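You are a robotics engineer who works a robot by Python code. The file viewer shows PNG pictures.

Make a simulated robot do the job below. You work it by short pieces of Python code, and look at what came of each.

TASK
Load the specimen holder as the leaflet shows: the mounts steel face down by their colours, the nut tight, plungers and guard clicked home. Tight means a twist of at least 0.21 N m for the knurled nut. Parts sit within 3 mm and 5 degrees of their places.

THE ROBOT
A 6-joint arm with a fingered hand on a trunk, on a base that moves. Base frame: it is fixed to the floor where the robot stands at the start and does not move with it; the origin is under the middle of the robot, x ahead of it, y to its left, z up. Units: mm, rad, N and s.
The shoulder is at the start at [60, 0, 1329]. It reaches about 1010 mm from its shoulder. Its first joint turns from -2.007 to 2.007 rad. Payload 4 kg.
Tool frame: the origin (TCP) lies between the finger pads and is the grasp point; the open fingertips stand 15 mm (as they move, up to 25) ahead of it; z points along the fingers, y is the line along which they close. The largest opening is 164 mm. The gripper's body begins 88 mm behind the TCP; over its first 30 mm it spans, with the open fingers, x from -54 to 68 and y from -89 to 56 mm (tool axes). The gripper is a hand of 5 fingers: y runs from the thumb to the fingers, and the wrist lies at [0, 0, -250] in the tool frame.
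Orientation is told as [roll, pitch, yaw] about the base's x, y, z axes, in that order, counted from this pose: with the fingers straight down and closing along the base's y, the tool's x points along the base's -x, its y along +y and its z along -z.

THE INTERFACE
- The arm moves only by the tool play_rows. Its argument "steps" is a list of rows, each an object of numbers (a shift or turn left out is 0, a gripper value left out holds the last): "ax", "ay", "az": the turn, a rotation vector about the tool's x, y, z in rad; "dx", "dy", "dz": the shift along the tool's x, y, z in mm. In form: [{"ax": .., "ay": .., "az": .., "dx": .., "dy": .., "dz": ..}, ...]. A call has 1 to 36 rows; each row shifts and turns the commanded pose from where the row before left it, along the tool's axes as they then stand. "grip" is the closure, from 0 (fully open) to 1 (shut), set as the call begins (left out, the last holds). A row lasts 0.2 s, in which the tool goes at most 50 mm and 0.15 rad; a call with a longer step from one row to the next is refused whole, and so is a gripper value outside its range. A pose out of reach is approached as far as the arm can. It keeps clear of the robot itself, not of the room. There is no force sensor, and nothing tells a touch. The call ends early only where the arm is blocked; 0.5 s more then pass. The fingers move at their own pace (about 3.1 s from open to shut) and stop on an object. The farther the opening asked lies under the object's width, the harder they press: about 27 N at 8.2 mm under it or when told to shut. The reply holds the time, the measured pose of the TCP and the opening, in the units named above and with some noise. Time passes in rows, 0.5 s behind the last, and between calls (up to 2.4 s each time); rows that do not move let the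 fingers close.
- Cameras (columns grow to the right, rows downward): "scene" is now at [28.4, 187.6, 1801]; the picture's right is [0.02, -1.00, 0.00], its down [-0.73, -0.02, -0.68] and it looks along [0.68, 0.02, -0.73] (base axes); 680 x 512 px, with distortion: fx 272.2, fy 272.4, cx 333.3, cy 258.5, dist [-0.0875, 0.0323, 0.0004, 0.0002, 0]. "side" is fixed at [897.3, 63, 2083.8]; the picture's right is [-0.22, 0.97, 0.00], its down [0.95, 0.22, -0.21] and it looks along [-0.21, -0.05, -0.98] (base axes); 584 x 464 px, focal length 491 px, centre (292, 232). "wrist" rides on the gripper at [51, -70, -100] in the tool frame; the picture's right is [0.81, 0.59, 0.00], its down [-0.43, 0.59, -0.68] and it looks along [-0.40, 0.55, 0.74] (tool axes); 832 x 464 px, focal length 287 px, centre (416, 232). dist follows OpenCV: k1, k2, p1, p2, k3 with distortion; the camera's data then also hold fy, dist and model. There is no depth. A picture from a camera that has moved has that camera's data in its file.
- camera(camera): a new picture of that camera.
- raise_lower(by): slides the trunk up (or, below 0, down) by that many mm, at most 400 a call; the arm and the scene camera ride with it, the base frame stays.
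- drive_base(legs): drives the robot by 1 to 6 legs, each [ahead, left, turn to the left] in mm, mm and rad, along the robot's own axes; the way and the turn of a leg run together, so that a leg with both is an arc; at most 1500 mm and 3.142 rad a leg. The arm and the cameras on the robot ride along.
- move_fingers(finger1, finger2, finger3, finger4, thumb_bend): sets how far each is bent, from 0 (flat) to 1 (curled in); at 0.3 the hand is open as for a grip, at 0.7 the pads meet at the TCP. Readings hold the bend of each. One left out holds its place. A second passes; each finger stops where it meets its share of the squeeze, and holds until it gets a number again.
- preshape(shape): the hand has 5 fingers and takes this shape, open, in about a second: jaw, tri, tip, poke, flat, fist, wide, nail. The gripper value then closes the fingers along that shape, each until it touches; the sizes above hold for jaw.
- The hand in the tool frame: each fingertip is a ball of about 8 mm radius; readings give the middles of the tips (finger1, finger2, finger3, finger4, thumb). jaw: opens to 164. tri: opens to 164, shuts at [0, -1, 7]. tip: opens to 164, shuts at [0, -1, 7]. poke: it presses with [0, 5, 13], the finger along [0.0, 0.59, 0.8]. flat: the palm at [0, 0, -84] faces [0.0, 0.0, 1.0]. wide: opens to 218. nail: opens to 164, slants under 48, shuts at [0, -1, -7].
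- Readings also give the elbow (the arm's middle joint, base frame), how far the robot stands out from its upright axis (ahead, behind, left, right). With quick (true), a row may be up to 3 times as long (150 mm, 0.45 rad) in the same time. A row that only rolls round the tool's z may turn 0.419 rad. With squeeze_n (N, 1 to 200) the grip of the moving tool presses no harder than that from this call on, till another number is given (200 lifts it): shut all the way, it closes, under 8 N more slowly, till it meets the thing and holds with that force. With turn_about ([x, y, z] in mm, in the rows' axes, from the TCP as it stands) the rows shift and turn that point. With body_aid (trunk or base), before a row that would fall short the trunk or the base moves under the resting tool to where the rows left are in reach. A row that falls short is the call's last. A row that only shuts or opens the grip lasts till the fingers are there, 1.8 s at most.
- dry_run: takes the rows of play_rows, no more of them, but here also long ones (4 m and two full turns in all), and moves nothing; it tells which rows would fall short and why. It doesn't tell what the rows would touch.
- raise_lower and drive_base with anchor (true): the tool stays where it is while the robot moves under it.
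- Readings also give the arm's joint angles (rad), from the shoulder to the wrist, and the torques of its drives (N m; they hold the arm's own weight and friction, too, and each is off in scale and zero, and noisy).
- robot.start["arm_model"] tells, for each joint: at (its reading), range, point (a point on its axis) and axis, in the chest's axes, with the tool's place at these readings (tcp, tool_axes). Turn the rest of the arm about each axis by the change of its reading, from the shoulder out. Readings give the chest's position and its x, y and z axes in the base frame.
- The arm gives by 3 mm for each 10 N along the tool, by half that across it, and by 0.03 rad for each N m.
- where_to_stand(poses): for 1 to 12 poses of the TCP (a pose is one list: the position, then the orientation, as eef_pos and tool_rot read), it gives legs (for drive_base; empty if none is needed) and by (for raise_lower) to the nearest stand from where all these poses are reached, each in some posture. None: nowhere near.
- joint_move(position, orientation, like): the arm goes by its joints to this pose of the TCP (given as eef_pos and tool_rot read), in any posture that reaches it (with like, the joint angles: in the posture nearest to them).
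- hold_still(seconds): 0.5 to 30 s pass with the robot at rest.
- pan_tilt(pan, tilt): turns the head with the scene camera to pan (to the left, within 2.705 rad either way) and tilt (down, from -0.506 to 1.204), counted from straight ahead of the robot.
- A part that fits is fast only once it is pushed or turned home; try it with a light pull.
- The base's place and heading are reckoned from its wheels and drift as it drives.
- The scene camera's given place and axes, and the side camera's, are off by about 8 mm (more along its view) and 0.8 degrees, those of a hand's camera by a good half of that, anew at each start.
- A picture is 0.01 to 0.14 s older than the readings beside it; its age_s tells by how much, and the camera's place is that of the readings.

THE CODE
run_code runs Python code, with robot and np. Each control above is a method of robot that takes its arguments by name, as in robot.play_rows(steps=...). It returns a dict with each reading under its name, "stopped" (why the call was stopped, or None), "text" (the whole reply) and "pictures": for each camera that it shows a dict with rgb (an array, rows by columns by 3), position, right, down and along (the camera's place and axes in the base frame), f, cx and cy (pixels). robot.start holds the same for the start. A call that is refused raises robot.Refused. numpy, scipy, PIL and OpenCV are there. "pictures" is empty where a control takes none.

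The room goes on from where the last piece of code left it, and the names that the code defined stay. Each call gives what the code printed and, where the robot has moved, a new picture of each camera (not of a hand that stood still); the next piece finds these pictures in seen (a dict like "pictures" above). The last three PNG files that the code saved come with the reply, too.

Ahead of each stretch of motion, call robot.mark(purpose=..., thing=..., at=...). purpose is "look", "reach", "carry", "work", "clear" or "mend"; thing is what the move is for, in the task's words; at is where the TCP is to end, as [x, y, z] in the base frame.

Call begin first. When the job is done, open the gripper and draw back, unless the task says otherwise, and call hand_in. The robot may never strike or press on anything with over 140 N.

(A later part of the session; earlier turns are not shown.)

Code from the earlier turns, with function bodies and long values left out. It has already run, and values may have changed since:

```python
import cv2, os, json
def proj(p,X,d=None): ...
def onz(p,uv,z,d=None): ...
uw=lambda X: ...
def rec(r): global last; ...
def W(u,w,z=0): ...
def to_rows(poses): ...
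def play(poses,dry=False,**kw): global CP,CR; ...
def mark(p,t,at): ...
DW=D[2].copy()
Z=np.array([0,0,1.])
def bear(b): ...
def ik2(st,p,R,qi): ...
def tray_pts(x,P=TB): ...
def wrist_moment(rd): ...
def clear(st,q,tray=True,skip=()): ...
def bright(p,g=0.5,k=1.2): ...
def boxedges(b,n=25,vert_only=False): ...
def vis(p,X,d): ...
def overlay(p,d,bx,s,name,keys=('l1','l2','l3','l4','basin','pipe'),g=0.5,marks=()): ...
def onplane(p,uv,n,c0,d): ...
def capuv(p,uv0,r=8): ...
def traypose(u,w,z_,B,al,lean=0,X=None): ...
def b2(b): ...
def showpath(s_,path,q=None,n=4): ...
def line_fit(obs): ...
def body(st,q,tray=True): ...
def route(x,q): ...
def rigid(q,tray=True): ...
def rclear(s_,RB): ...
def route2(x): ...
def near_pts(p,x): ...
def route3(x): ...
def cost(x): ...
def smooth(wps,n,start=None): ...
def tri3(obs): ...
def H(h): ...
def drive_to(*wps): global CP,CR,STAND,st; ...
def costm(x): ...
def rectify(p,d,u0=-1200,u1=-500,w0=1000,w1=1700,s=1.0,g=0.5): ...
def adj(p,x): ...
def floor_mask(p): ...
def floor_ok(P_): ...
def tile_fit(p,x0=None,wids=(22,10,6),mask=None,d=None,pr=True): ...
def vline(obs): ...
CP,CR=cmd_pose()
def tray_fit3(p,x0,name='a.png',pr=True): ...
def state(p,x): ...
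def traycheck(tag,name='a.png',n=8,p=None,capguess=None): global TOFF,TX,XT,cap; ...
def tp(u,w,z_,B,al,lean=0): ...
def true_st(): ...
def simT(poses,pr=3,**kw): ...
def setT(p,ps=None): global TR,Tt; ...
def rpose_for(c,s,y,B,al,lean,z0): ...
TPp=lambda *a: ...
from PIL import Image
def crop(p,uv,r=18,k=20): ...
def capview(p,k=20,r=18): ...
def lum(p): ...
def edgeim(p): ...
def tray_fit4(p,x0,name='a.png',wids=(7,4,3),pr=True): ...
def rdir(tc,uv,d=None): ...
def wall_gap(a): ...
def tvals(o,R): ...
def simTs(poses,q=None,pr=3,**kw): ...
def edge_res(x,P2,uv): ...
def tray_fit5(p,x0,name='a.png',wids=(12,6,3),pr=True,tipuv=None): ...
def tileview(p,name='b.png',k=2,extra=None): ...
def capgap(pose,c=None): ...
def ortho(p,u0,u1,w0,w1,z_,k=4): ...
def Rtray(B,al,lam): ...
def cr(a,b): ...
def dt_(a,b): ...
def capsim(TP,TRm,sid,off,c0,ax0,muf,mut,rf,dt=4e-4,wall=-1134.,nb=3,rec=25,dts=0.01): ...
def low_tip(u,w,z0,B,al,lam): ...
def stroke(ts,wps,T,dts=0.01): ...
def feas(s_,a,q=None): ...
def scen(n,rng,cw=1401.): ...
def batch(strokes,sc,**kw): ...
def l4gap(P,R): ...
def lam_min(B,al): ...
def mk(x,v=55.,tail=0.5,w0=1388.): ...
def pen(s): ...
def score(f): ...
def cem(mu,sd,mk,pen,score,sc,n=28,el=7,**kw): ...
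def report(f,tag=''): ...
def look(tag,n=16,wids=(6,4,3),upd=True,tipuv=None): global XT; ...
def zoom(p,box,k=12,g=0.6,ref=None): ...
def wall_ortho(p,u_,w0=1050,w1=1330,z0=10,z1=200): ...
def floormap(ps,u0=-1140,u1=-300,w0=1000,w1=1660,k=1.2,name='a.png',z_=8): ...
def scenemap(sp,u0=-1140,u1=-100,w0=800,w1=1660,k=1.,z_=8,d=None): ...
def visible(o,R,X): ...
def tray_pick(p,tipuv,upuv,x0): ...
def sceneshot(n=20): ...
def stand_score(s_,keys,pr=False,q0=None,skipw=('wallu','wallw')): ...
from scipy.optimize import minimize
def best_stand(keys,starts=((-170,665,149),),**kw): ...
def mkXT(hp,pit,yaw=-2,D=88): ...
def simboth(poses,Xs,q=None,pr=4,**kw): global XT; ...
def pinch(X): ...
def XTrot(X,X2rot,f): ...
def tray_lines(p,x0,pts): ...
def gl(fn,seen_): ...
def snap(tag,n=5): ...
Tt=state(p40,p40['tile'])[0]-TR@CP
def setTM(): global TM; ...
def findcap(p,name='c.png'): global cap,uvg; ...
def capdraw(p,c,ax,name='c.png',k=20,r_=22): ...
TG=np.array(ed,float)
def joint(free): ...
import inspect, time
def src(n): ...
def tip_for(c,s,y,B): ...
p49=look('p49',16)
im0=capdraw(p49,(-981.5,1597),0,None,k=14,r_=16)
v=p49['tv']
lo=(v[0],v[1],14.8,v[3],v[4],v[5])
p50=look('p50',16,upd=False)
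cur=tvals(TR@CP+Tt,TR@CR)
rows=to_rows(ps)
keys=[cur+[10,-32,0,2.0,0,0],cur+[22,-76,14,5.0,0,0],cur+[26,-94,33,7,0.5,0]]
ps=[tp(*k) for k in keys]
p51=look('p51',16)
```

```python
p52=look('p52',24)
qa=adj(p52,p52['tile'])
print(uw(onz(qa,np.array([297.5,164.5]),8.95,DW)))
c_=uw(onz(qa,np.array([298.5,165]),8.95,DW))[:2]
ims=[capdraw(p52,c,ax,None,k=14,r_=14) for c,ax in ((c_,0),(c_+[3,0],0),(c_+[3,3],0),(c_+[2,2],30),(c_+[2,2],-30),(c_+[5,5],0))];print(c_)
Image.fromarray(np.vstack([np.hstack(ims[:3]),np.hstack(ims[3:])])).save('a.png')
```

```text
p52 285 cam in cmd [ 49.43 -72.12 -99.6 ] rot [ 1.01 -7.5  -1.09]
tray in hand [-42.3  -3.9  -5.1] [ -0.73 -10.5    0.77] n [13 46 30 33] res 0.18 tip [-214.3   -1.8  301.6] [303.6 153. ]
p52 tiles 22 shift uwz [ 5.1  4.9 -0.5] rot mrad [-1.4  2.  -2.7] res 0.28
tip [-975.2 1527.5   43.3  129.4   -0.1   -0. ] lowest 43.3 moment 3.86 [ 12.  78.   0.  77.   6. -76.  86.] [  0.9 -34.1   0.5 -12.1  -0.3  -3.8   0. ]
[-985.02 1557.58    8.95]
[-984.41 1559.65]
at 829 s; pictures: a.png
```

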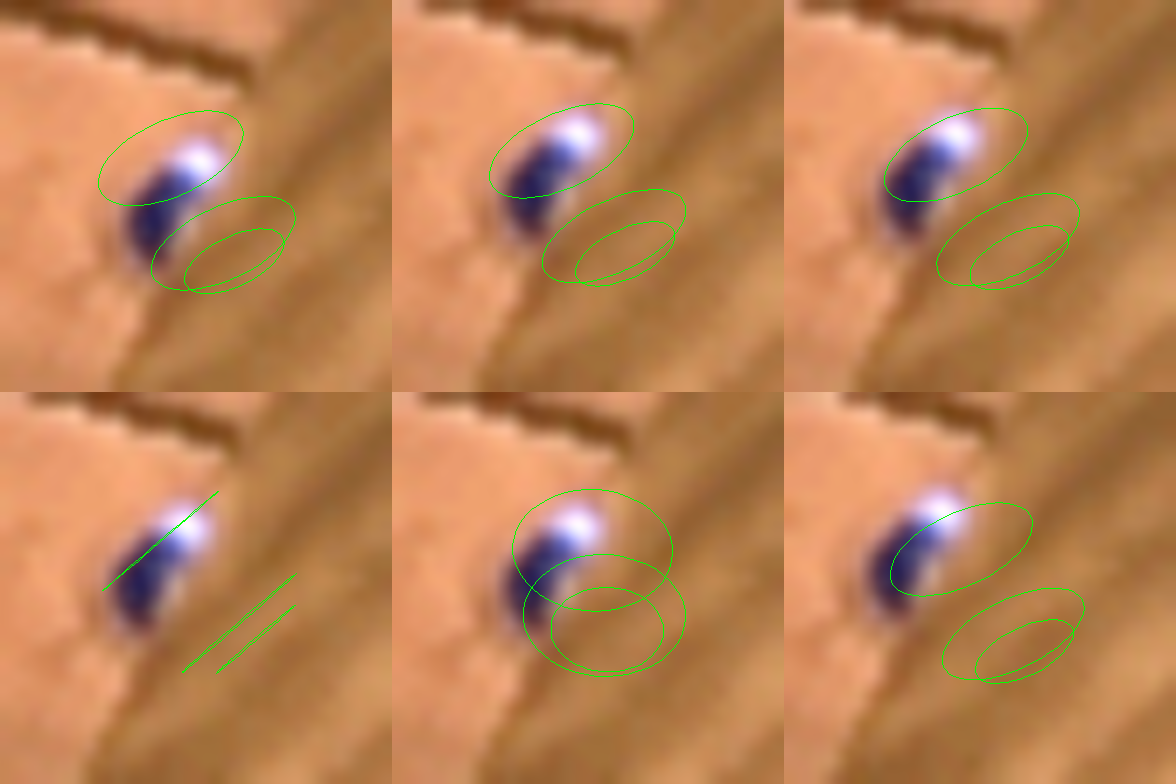

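```python
setT(p52);ts_=true_st();print(ts_)
for tip in ((-960,1562),(-963,1565),(-966,1566),(-972,1565),(-985,1563)):
    row=[]
    for B in (124,125,126,127,128,129,130):
        q_,e=ik2(ts_,*traypose(*tip,4,B,0.5,0),np.array(last['joint angles']));c=clear(ts_,q_,skip=(('tray','wallw'),))
        d={(a,b):x for x,a,b in c}
        row.append('%d: l4 %.0f rear %.0f'%(B,d[('tray','l4')],min(d[('fore0','rear')],d[('elbow','rear')],d[('fore','rear')])))
    print(tip,' | '.join(row),np.degrees(q_[5]).round())
print(TG.shape, np.unique(TG[:,1]))
```

```text
(np.float64(-149.0452962845119), np.float64(671.4222450207172), np.float64(148.8011625605041), np.float64(471.9))
(-960, 1562) 124: l4 12 rear 12 | 125: l4 10 rear 17 | 126: l4 8 rear 23 | 127: l4 7 rear 28 | 128: l4 5 rear 34 | 129: l4 3 rear 40 | 130: l4 2 rear 46 -74.0
(-963, 1565) 124: l4 12 rear 12 | 125: l4 10 rear 18 | 126: l4 8 rear 23 | 127: l4 6 rear 28 | 128: l4 4 rear 34 | 129: l4 2 rear 40 | 130: l4 -0 rear 46 -73.0
(-966, 1566) 124: l4 14 rear 11 | 125: l4 12 rear 17 | 126: l4 10 rear 22 | 127: l4 8 rear 27 | 128: l4 6 rear 33 | 129: l4 4 rear 39 | 130: l4 1 rear 45 -73.0
(-972, 1565) 124: l4 19 rear 8 | 125: l4 17 rear 15 | 126: l4 15 rear 20 | 127: l4 13 rear 25 | 128: l4 11 rear 30 | 129: l4 9 rear 36 | 130: l4 7 rear 42 -72.0
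(-985, 1563) 124: l4 25 rear 1 | 125: l4 23 rear 8 | 126: l4 20 rear 15 | 127: l4 18 rear 20 | 128: l4 16 rear 25 | 129: l4 14 rear 30 | 130: l4 12 rear 36 -71.0
(276, 3) [ 5.5  7.5 18.5]
at 829 s; pictures: none, as the robot has not moved
```

```python
hov=(-961,1561,25,125,1.0,0)
ps=smooth([tp(*hov)],4);simTs(ps,pr=1,skip=(('tray','wallw'),))
mark('mend','guard cap',ps[-1][0]);play(ps)
p53=look('p53',24);findcap(p53)
```

```text
0 [-973. 1533.   41.] [ 12.  79.  77.   7. -76.  86.]  elbow-rear 21 fore0-rear 23 tray-l4 25
1 [-968. 1544.   34.] [ 12.  80.  75.   9. -75.  85.]  elbow-rear 19 fore0-rear 21 tray-l4 21
2 [-963. 1556.   28.] [ 11.  81.  72.  11. -73.  84.]  tray-l4 13 elbow-rear 17 fore0-rear 19
3 [-961. 1561.   25.] [ 11.  81.  71.  12. -73.  84.]  tray-l4 11 elbow-rear 16 fore0-rear 18
worst (11.1061605886457, 'tray', 'l4')
t 830.9 cmd [-1268.98   799.31   189.7 ] err [-0.02  0.29 -1.2 ] rot err mrad [-2.44 -1.84 -1.85] w 6.0
p53 286 cam in cmd [  51.04  -71.02 -100.03] rot [ 0.82 -7.84  2.07]
tray in hand [-42.2  -3.9  -5. ] [ -0.7  -10.73   1.11] n [12 46 30 38] res 0.15 tip [-215.4   -2.8  301. ] [302.4 153. ]
p53 tiles 21 shift uwz [ 4.5  5.5 -0.3] rot mrad [-0.8  1.6 -3.6] res 0.27
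tip [-961.3 1560.6   25.5  125.     1.3    0.5] lowest 25.3 moment 3.98 [ 11.  81.   0.  71.  12. -72.  84.] [  1.2 -34.8   0.6 -12.7  -0.4  -3.9   0.1]
blue 17.1 (np.int64(288), np.int64(147))
cap [-980.2 1559.9] [287.9 149.2] l,y,s [-16.4 -15.7 -10.6]
at 831 s; pictures: scene, wrist, side, a.png, c.png
```

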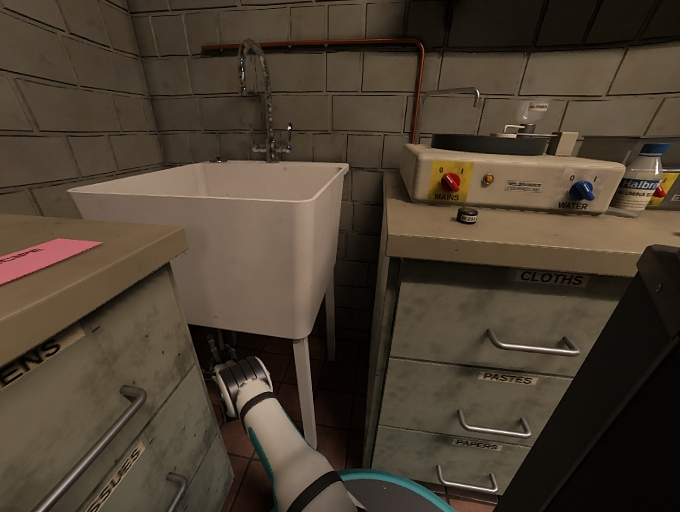

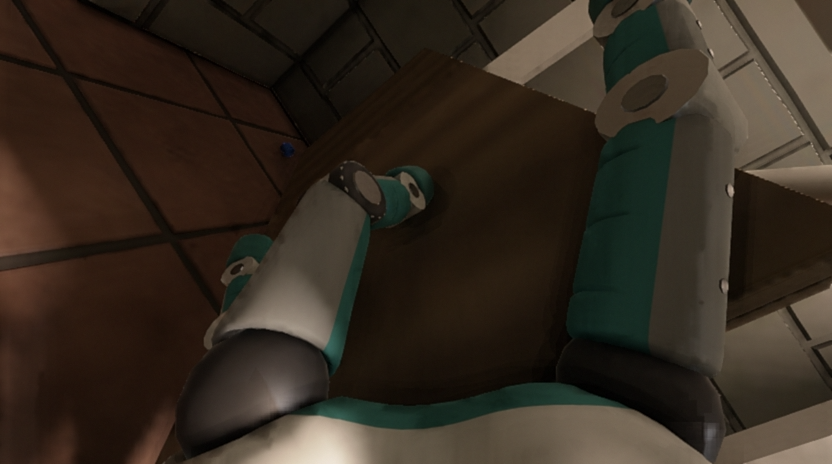

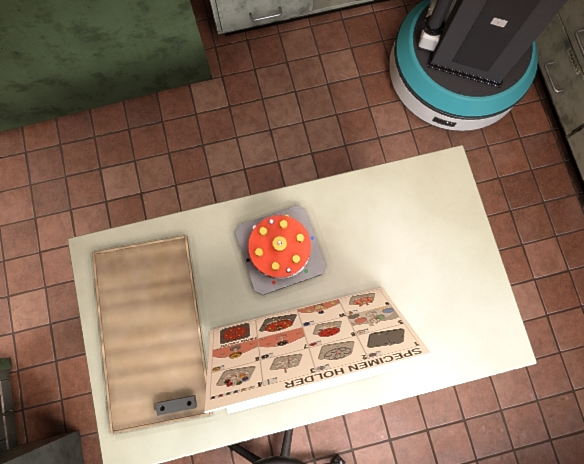

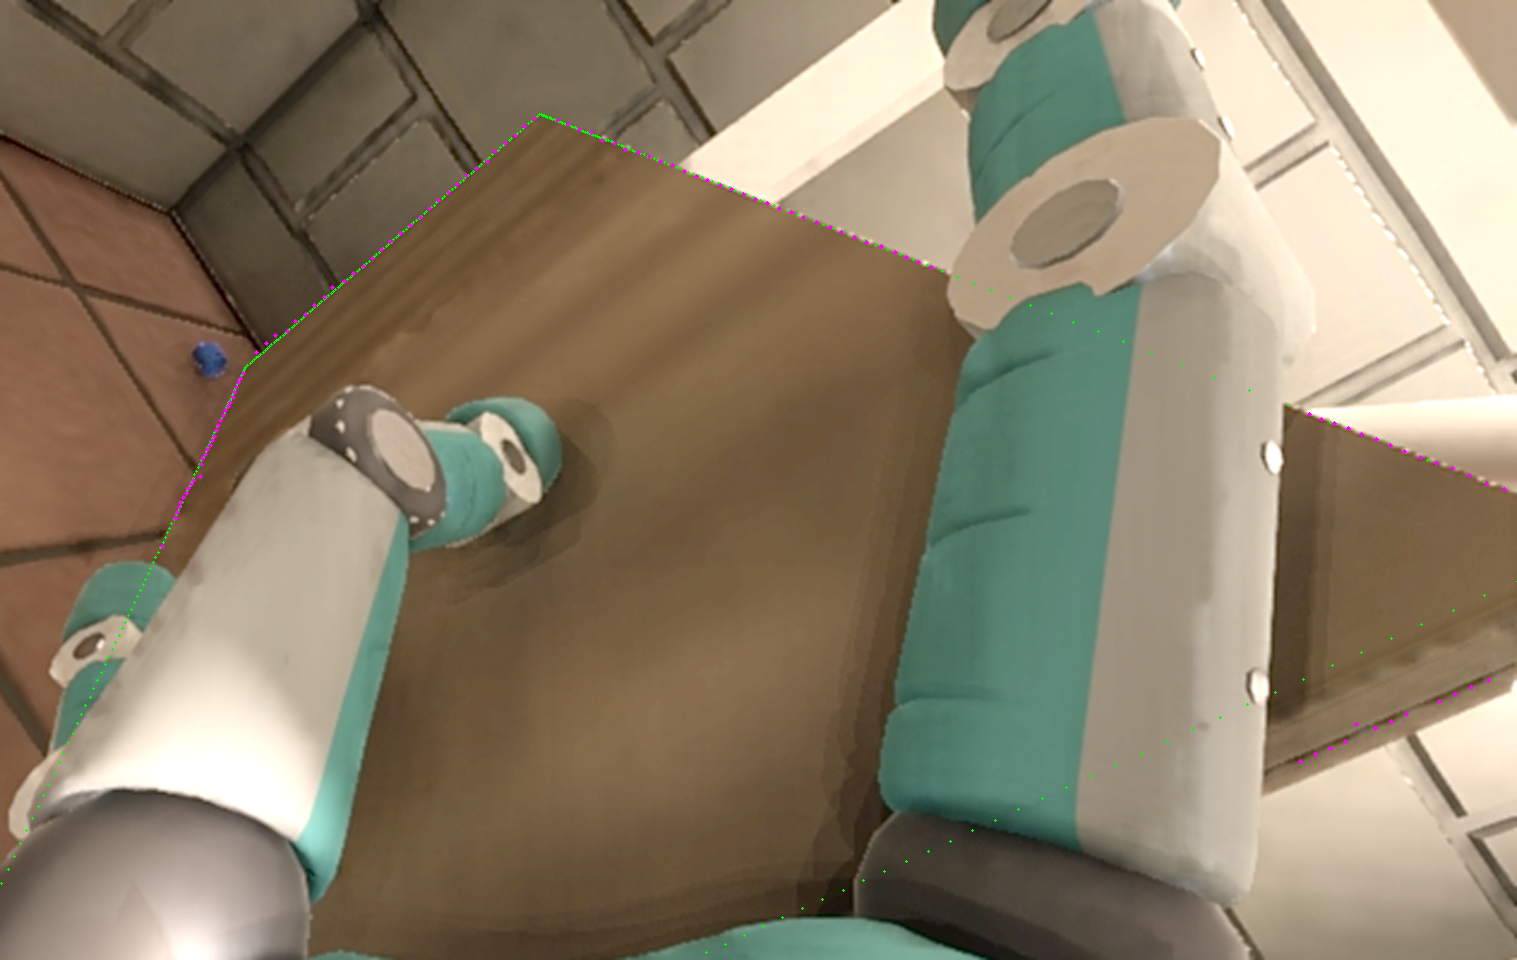

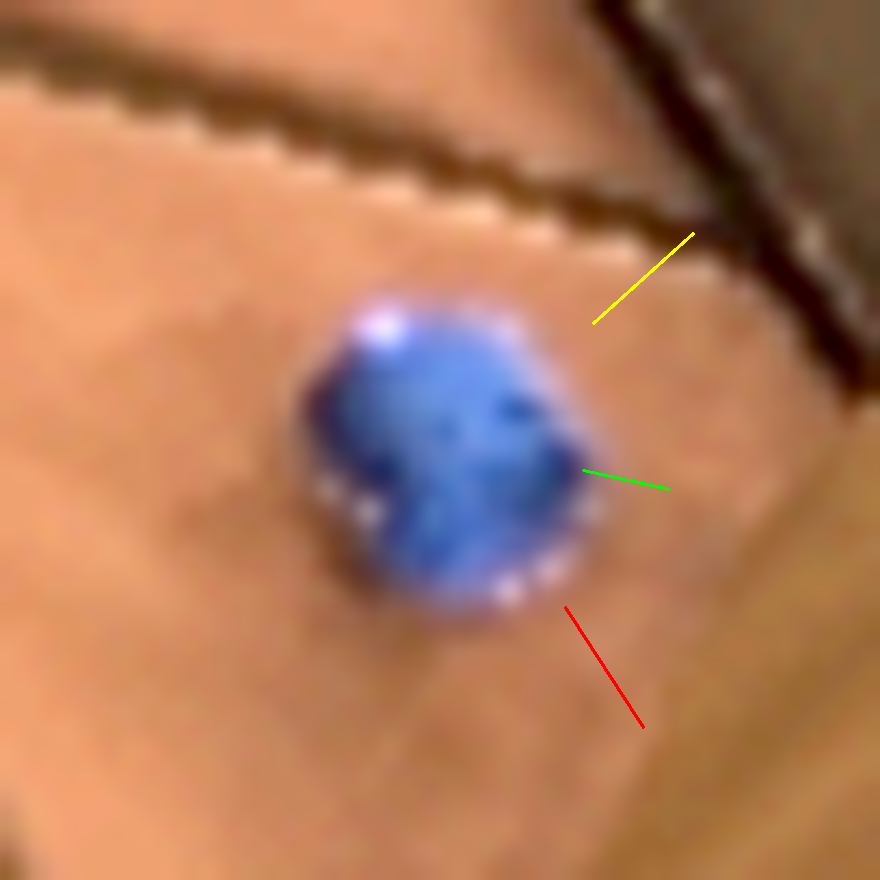

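```python
def capfit(p,c,ax,r_=13,pr=True,axs=None,mask=None):
    "silhouette fit on the blue-minus-red picture"
    qa=adj(p,p['tile']);uv=proj(qa,W(*c,8.95)[None],DW)[0].astype(int);x0,y0=uv-r_;f=p['rgb'][y0:y0+2*r_,x0:x0+2*r_].astype(float)
    g=(f[:,:,2]-f[:,:,0])/(f[:,:,2]+f[:,:,0]+4);k=8;t=np.linspace(0,2*np.pi,40)[:,None];m=np.ones_like(g) if mask is None else mask[y0:y0+2*r_,x0:x0+2*r_]
    bg=np.median(g[m>0]);g=np.clip((g-bg)/(np.percentile(g,96)-bg),-0.2,1)
    def sil(x):
        C=W(x[0],x[1],8.95);a_=bear(x[2]);e1=np.cross(a_,Z)
        pts=np.vstack([C+a_*s_+rr*(e1*np.cos(t)+Z*np.sin(t)) for s_,rr in ((-7.45,8.95),(4.9,8.95),(7.45,6.2))])
        e=(proj(qa,pts,DW)-[x0,y0])*k-0.5;im=np.zeros((2*r_*k,2*r_*k),np.uint8);cv2.fillConvexPoly(im,cv2.convexHull((e*16).astype(np.int32)),255,cv2.LINE_AA,4)
        return cv2.GaussianBlur(cv2.resize(im.astype(np.float32)/255,(2*r_,2*r_),interpolation=cv2.INTER_AREA),(0,0),0.9)
    out=[]
    for a in ([ax] if axs is None else axs):
        r=minimize(lambda x:(m*(sil([*x,a])-g)**2).sum(),c,method='Nelder-Mead',options=dict(initial_simplex=np.array(c)+np.array([[0,0],[1.5,0],[0,1.5]]),xatol=0.05,fatol=1e-3));out.append((round(r.fun,2),a,r.x.round(1)))
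    if pr: print(' '.join('%d:%.1f'%(o[1],o[0]) for o in out))
    b=min(out,key=lambda o:o[0]);print('best',b);return b[2],b[1]
c_,ax_=capfit(p53,(-980,1560),0,axs=list(range(-40,45,5))+[170,180,190])
ims=[capdraw(p53,c,ax,None,k=16,r_=12) for c,ax in ((c_,ax_),(c_,0),(c_,10),(c_,-10),(c_,180),(c_,20))]
Image.fromarray(np.vstack([np.hstack(ims[:3]),np.hstack(ims[3:])])).save('a.png')
```

```text
-40:6.8 -35:6.7 -30:6.6 -25:6.5 -20:6.2 -15:6.1 -10:6.0 -5:5.9 0:5.7 5:5.7 10:5.8 15:6.2 20:7.2 25:8.9 30:10.5 35:8.4 40:7.3 170:5.7 180:5.2 190:5.2
best (np.float64(5.15), 190, array([-979.9, 1559. ]))
at 831 s; pictures: a.png
```

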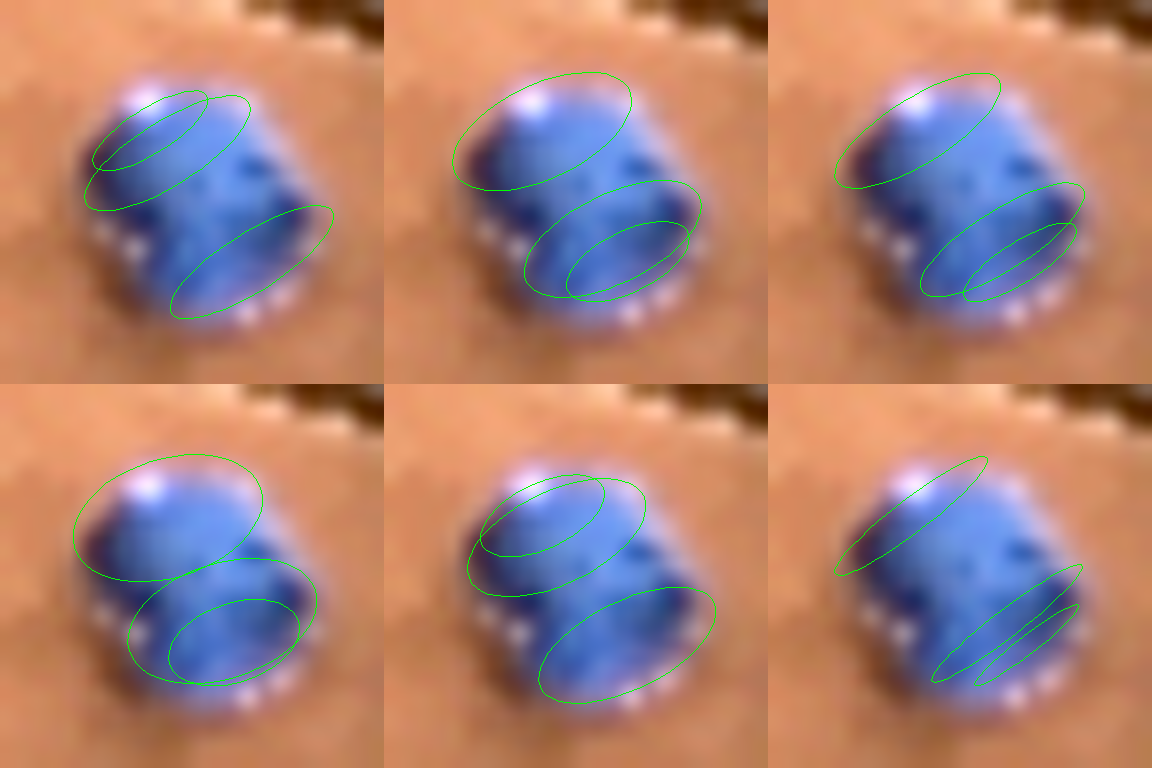

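```python
cap=np.array([-979.9,1559.2]);setT(p53)
lo=(-965,1563.7,3.5,125,1.0,0)
ps=smooth([tp(*lo)],4);simTs(ps,pr=3,skip=(('tray','wallw'),));play(ps)
p54=look('p54',24)
c_,ax_=capfit(p54,cap,0,axs=[170,175,180,185,190,195])
def tipdraw(p,c,ax,name='c.png',k=20,r_=22):
    im=capdraw(p,c,ax,None,k,r_);qa=adj(p,p['tile']);uv=proj(qa,W(*c,8.95)[None],DW)[0].astype(int);o,R=state(p,p['tile']);B_=o+tray_pts(p['XT'])@R.T
    for j in (0,2):
        d=B_[j]-B_[3];d/=np.linalg.norm(d);e=(proj(qa,np.array([B_[3],B_[3]+d*50]),DW)-(uv-r_))*k;cv2.polylines(im,[e.astype(np.int32)],False,(255,0,255),1)
    if name: Image.fromarray(im).save(name)
    return im
tipdraw(p54,c_,ax_);
```

```text
0 [-962. 1561.   22.] [ 11.  82.  71.  12. -73.  84.]  tray-l4 9 elbow-rear 17 fore0-rear 18
3 [-965. 1564.    4.] [ 11.  86.  66.  12. -72.  83.]  tray-l4 12 elbow-rear 16 fore0-rear 17
worst (9.704685311471005, 'tray', 'l4')
t 832.2 cmd [-1273.98   798.82   166.34] err [-0.72  0.68 -0.94] rot err mrad [-5.07 -1.53  1.07] w 6.0
p54 287 cam in cmd [ 51.39 -70.11 -98.31] rot [-0.9  -6.49  3.03]
tray in hand [-41.4  -4.4  -5. ] [ -0.67 -10.89   1.95] n [14 47 30 44] res 0.21 tip [-215.5   -5.7  300.5] [300.8 151.8]
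p54 tiles 20 shift uwz [ 5.1  3.4 -0.9] rot mrad [-0.8  1.6 -2.6] res 0.31
tip [-966.8 1561.9    3.9  125.1    1.1    0.9] lowest 3.7 moment 3.95 [ 11.  86.   0.  66.  12. -72.  83.] [  1.8 -35.    1.  -12.   -0.5  -3.9   0. ]
170:7.1 175:6.6 180:6.0 185:5.5 190:5.3 195:5.6
best (np.float64(5.35), 190, array([-980.8, 1561.2]))
at 832 s; pictures: scene, wrist, side, a.png, c.png
```

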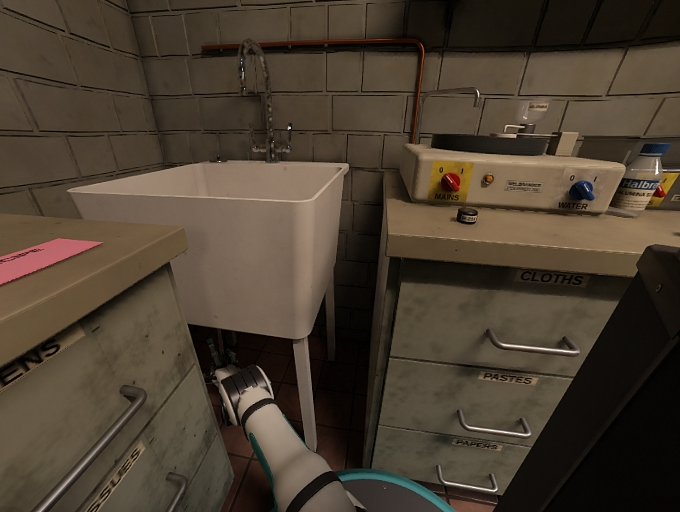

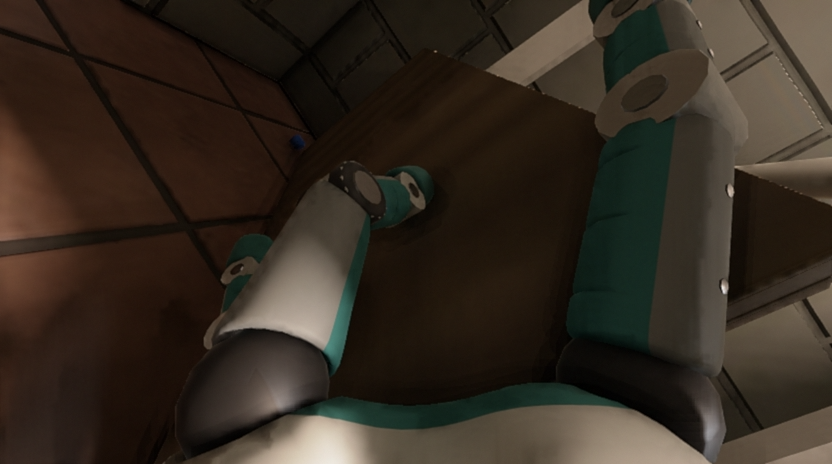

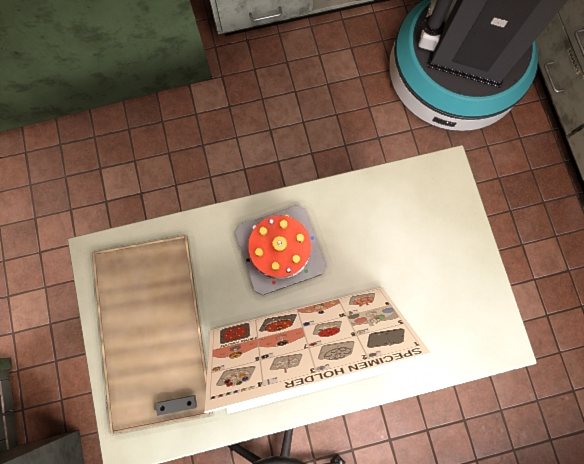

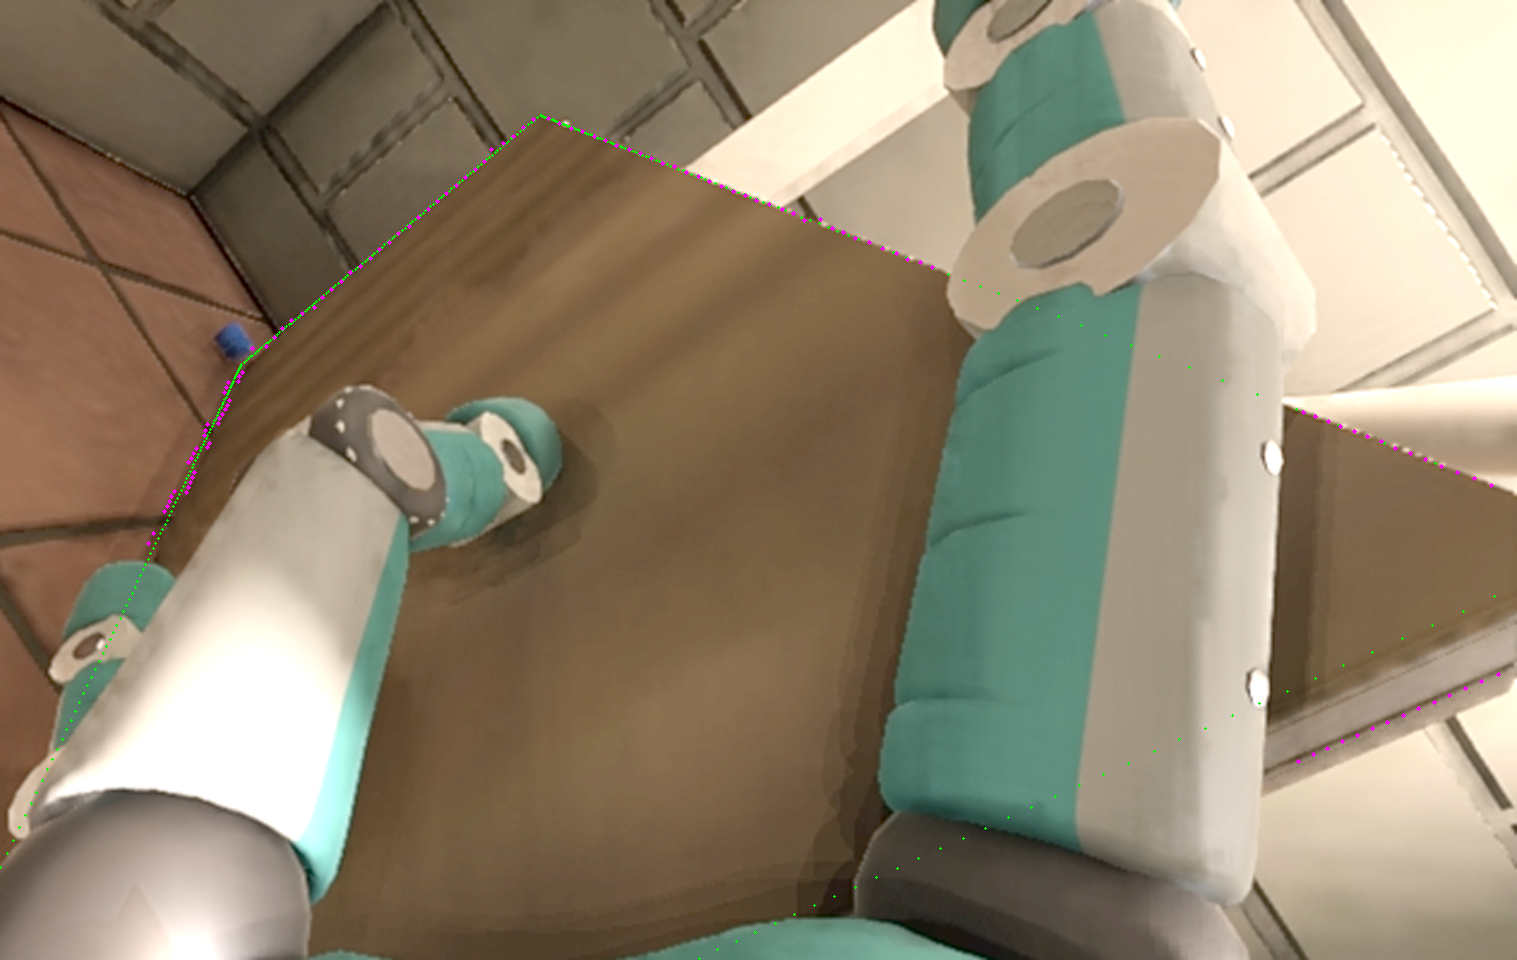

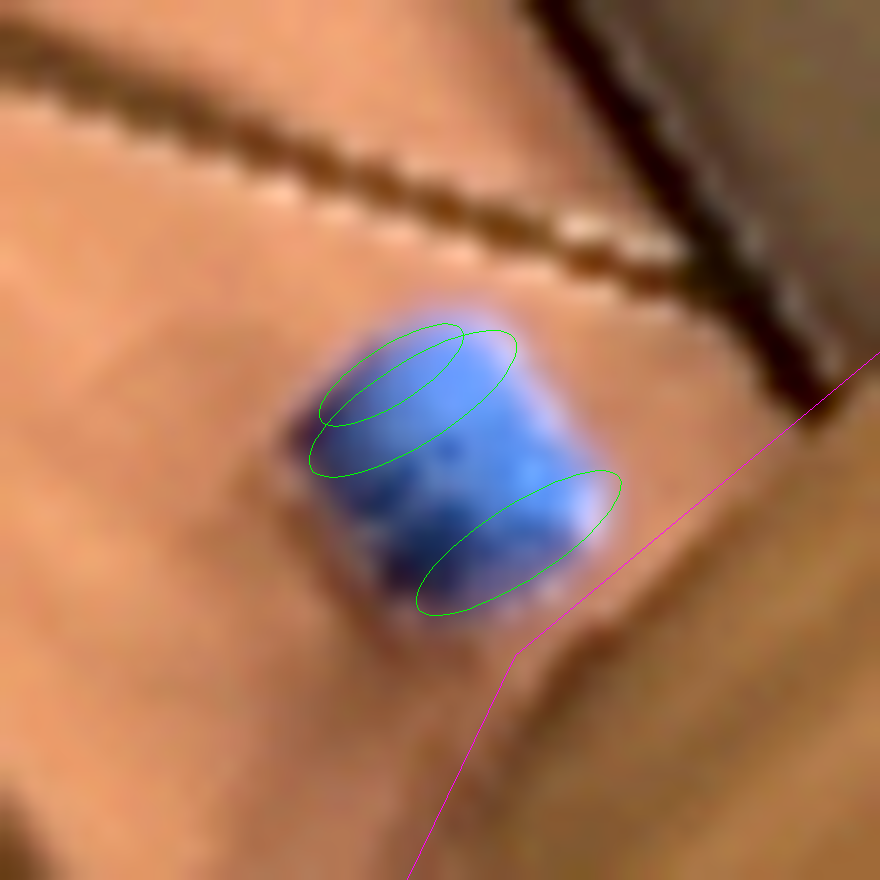

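```python
XT=p53['XT'].copy();XT[4]=np.radians(-10.85);p54['XT']=XT.copy();p54['tv']=tvals(*state(p54,p54['tile']));print(p54['tv'])
for p in (p53,p54):
    print(p['tile'])
    c_,ax_=capfit(p,cap,0,axs=[-10,-5,0,5,10,15,20,170,175,180,185,190,195,200])
ims=[tipdraw(p,c,ax,None,k=16,r_=16) for p,c,ax in ((p53,(-979.4,1559.4),5),(p54,(-980,1560.5),10),(p54,(-980.8,1561.2),190))]
raw=[]
for p in (p53,p54):
    uv=proj(adj(p,p['tile']),W(-980,1560,8.95)[None],DW)[0].astype(int);a=p['rgb'][uv[1]-16:uv[1]+16,uv[0]-16:uv[0]+16]
    raw.append(cv2.resize(np.clip((a/255.)**0.6*520,0,255).astype(np.uint8),None,fx=16,fy=16,interpolation=cv2.INTER_NEAREST))
Image.fromarray(np.vstack([np.hstack(ims),np.hstack(raw+[raw[1]*0])])).save('a.png')
```

```text
[-964.64 1563.71    3.45  124.97    1.04    0.07]
[ 1.57  6.9  -0.27 -0.    0.   -0.  ]
-10:6.0 -5:5.9 0:5.7 5:5.7 10:5.8 15:6.2 20:7.2 170:5.7 175:5.4 180:5.2 185:5.1 190:5.2 195:5.6 200:6.5
best (np.float64(5.08), 185, array([-980.1, 1559.1]))
[ 3.02  5.39 -0.86 -0.    0.   -0.  ]
-10:7.2 -5:6.6 0:6.0 5:5.5 10:5.2 15:5.4 20:6.3 170:7.1 175:6.6 180:6.0 185:5.5 190:5.3 195:5.6 200:6.6
best (np.float64(5.18), 10, array([-979.6, 1561.4]))
at 832 s; pictures: a.png
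```

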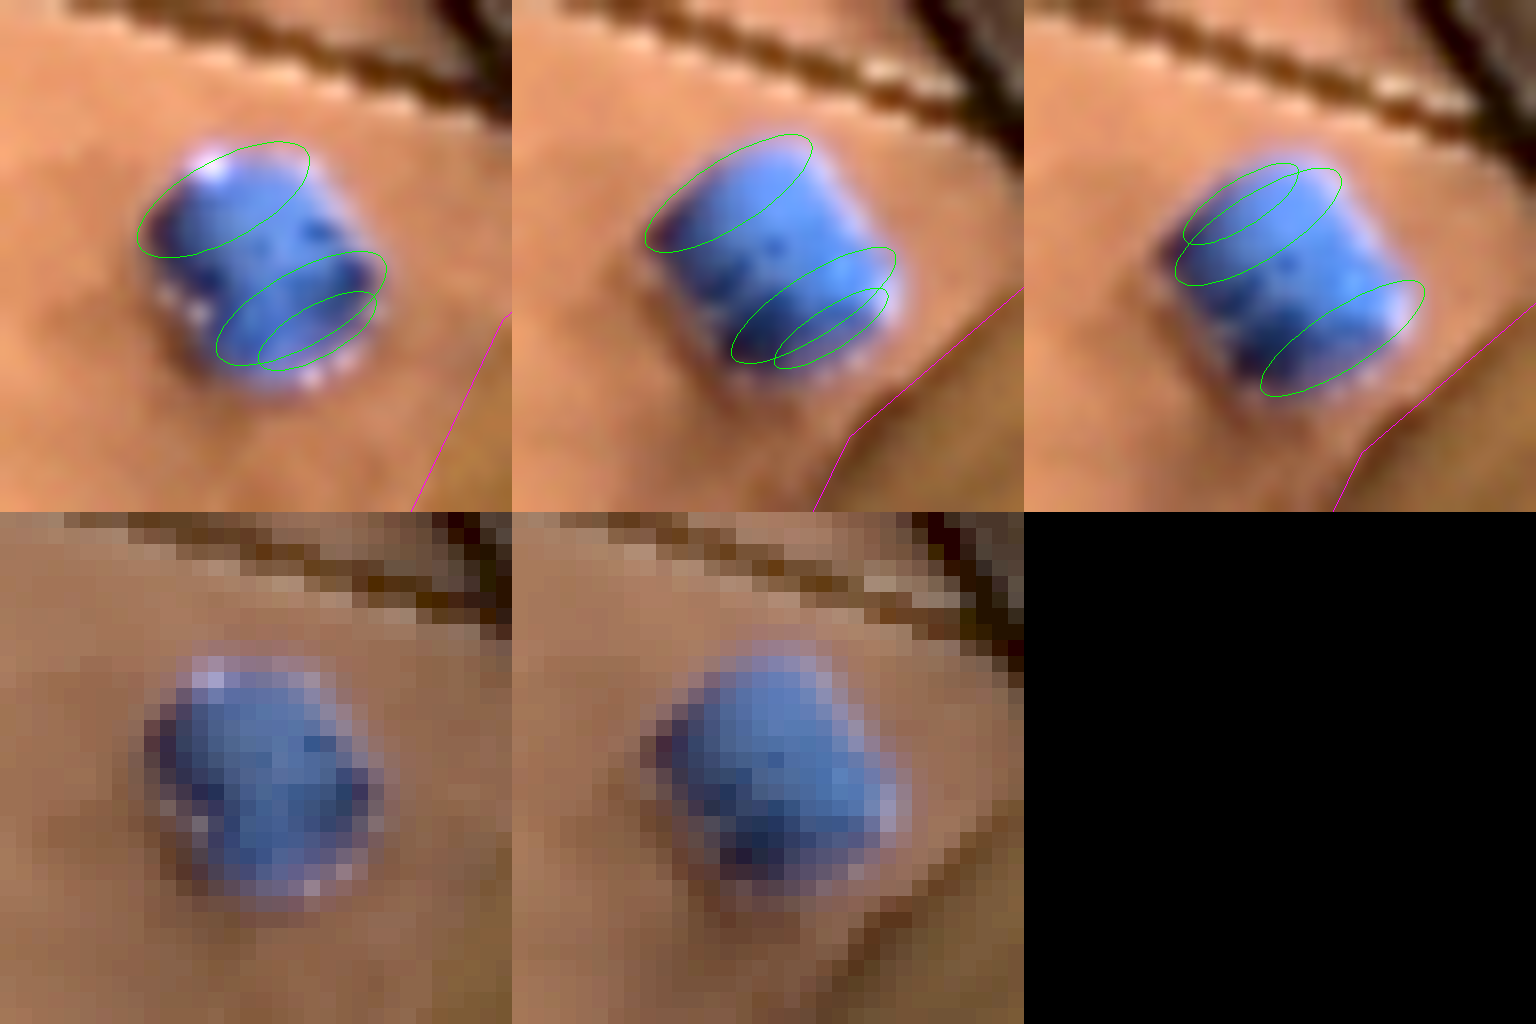

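```python
p55=snap('p55',30);p55['XT']=XT.copy();x=tile_fit(p55);p55['tv']=tvals(*state(p55,x));print(p55['tv'],p55['read']['time_s'])
c_,ax_=capfit(p55,cap,0,axs=[-5,0,5,10,15,20,180,185,190,195])
raw=[]
for p in (p52,p53,p54,p55):
    uv=proj(adj(p,p['tile']),W(-980,1560,8.95)[None],DW)[0].astype(int);a=p['rgb'][uv[1]-12:uv[1]+12,uv[0]-12:uv[0]+12]
    raw.append(cv2.resize(np.clip((a/255.)**0.6*520,0,255).astype(np.uint8),None,fx=16,fy=16,interpolation=cv2.INTER_LANCZOS4))
Image.fromarray(np.hstack(raw)).save('a.png')
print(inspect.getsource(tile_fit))
```

```text
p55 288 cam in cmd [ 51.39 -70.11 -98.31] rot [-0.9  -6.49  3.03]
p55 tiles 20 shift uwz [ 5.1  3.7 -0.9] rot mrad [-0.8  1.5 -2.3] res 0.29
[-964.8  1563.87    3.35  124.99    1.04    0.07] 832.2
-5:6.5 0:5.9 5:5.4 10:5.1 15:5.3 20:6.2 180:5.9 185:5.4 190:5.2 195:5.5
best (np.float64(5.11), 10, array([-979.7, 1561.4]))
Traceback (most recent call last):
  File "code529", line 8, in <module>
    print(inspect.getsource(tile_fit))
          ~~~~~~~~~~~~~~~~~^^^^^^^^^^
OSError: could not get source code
at 832 s; pictures: a.png
```

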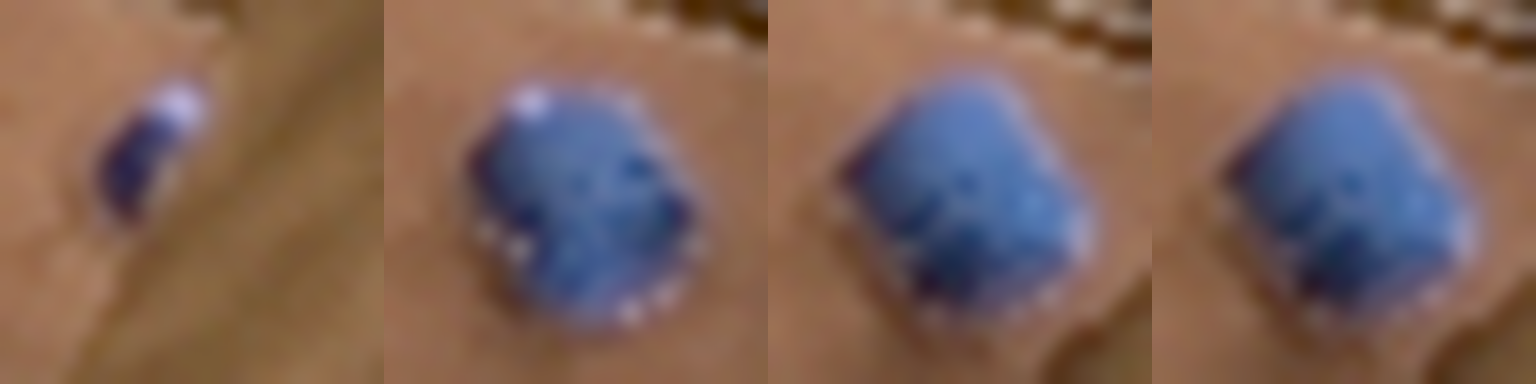

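```python
setT(p55)
v=p55['tv'];a_=(3.4,125,1.04,0.07)
pts=[(-967,1564.8),(-970,1565.5),(-973,1565.6),(-976,1565.4),(-979,1565),(-982,1564.1),(-984.5,1563),(-985.6,1562.4)]
ps=[tp(*p_,*a_) for p_ in pts];simTs(ps,pr=7,skip=(('tray','wallw'),))
mark('mend','guard cap',ps[-1][0]);play(ps)
def look2(tag,n=24):
    "picture with the tray fit kept from before"
    p=snap(tag,n);p['XT']=XT.copy();x=tile_fit(p);p['tv']=tvals(*state(p,x));print('tip',p['tv'].round(1),'moment',wrist_moment(p['read'])[1],np.degrees(last['joint angles']).round(0));return p
p56=look2('p56');findcap(p56,'b.png')
c_,ax_=capfit(p56,cap,0,axs=list(range(-20,60,5)));tipdraw(p56,c_,ax_);
```

```text
0 [-967. 1565.    3.] [ 11.  86.  66.  12. -72.  83.]  tray-l4 12 elbow-rear 17 fore0-rear 17
7 [-986. 1562.    3.] [ 10.  87.  62.  14. -70.  82.]  fore0-rear 8 elbow-rear 11 tray-l4 22
worst (8.023014742418496, 'fore0', 'rear')
t 834.3 cmd [-1291.79   788.13   166.36] err [-0.51  0.17 -0.46] rot err mrad [-5.64 -2.37  0.82] w 6.3
p56 289 cam in cmd [  50.64  -69.95 -101.08] rot [ 0.17 -5.52  3.1 ]
p56 tiles 20 shift uwz [ 3.   6.1 -0.4] rot mrad [-1.4  1.7 -2.8] res 0.28
tip [-986.4 1562.7    2.9  125.     1.     0.1] moment 3.94 [ 10.  87.   0.  61.  14. -70.  82.]
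blue 17.8 (np.int64(292), np.int64(148))
cap [-981.1 1527.7] [292.  150.6] l,y,s [  5.5 -15.8  31.9]
-20:9.0 -15:8.3 -10:7.6 -5:6.9 0:6.4 5:6.1 10:6.3 15:7.1 20:8.8 25:11.6 30:12.8 35:10.2 40:8.6 45:7.8 50:7.8 55:8.2
best (np.float64(6.09), 5, array([-978.1, 1525. ]))
at 835 s; pictures: scene, wrist, side, b.png, c.png
```

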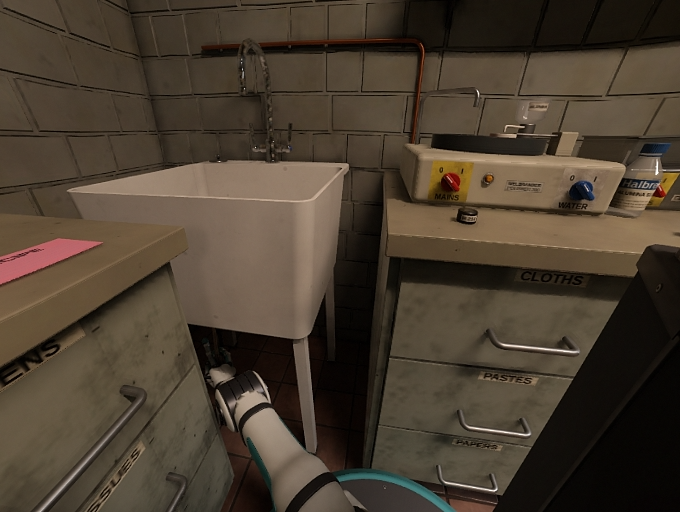

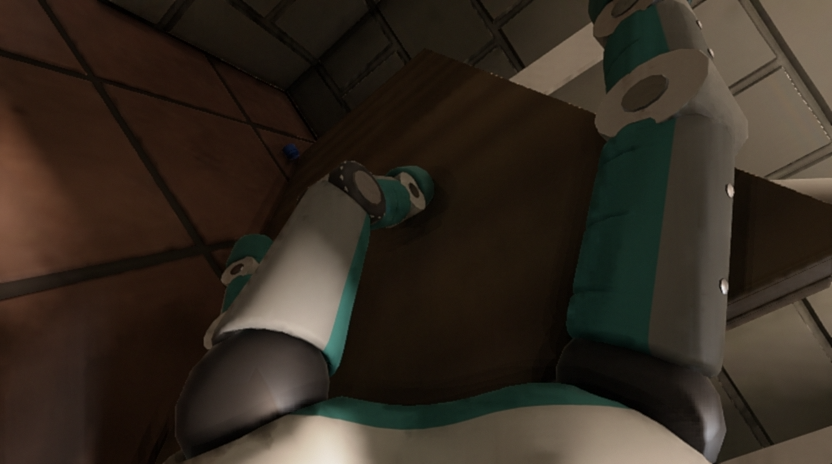

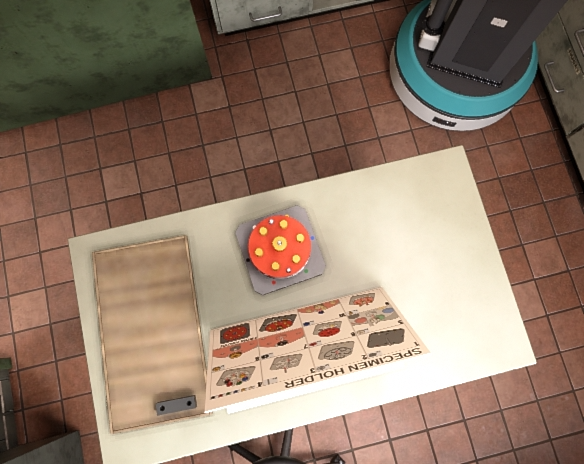

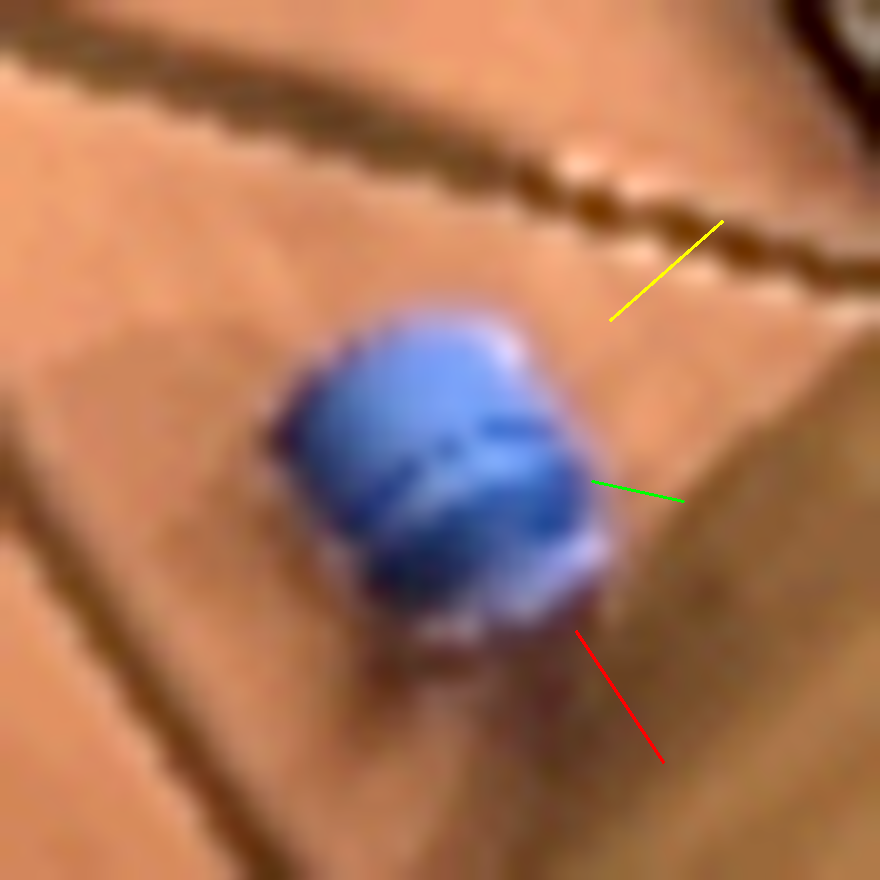

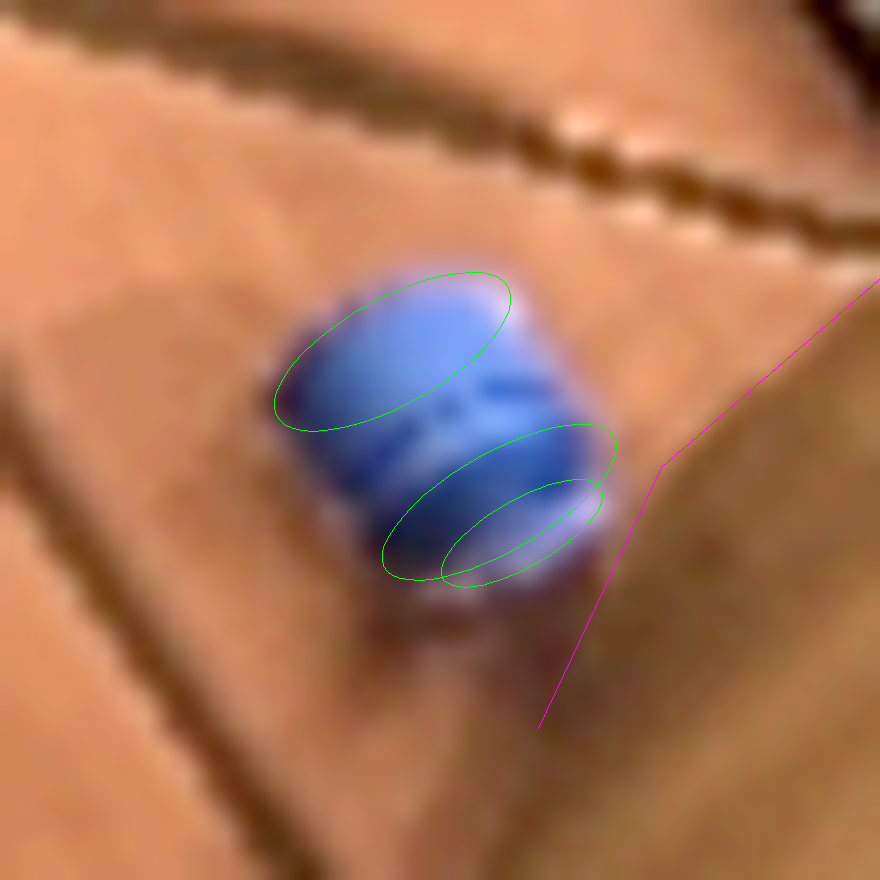

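```python
setT(p56);cap=np.array([-978.1,1525.]);ts_=true_st()
for tip in ((-963,1527),(-974,1527),(-985,1525)):
    row=[]
    for B in (126,127,128,129,130,131):
        q_,e=ik2(ts_,*traypose(*tip,4,B,1,0),np.array(last['joint angles']));c=clear(ts_,q_,skip=(('tray','wallw'),))
        d={(a,b):x for x,a,b in c}
        row.append('%d: l4 %.0f rear %.0f j6 %.0f'%(B,d[('tray','l4')],min(d[('fore0','rear')],d[('elbow','rear')],d[('fore','rear')]),np.degrees(q_[5])))
    print(tip,' | '.join(row))
```

```text
(-963, 1527) 126: l4 20 rear 6 j6 -77 | 127: l4 19 rear 14 j6 -77 | 128: l4 17 rear 19 j6 -77 | 129: l4 16 rear 25 j6 -77 | 130: l4 15 rear 31 j6 -77 | 131: l4 14 rear 37 j6 -77
(-974, 1527) 126: l4 30 rear 1 j6 -76 | 127: l4 29 rear 8 j6 -76 | 128: l4 28 rear 15 j6 -76 | 129: l4 27 rear 20 j6 -76 | 130: l4 26 rear 26 j6 -76 | 131: l4 25 rear 32 j6 -76
(-985, 1525) 126: l4 41 rear -5 j6 -75 | 127: l4 40 rear 2 j6 -75 | 128: l4 39 rear 9 j6 -75 | 129: l4 38 rear 16 j6 -75 | 130: l4 37 rear 21 j6 -75 | 131: l4 36 rear 27 j6 -75
at 835 s; pictures: none, as the robot has not moved
```

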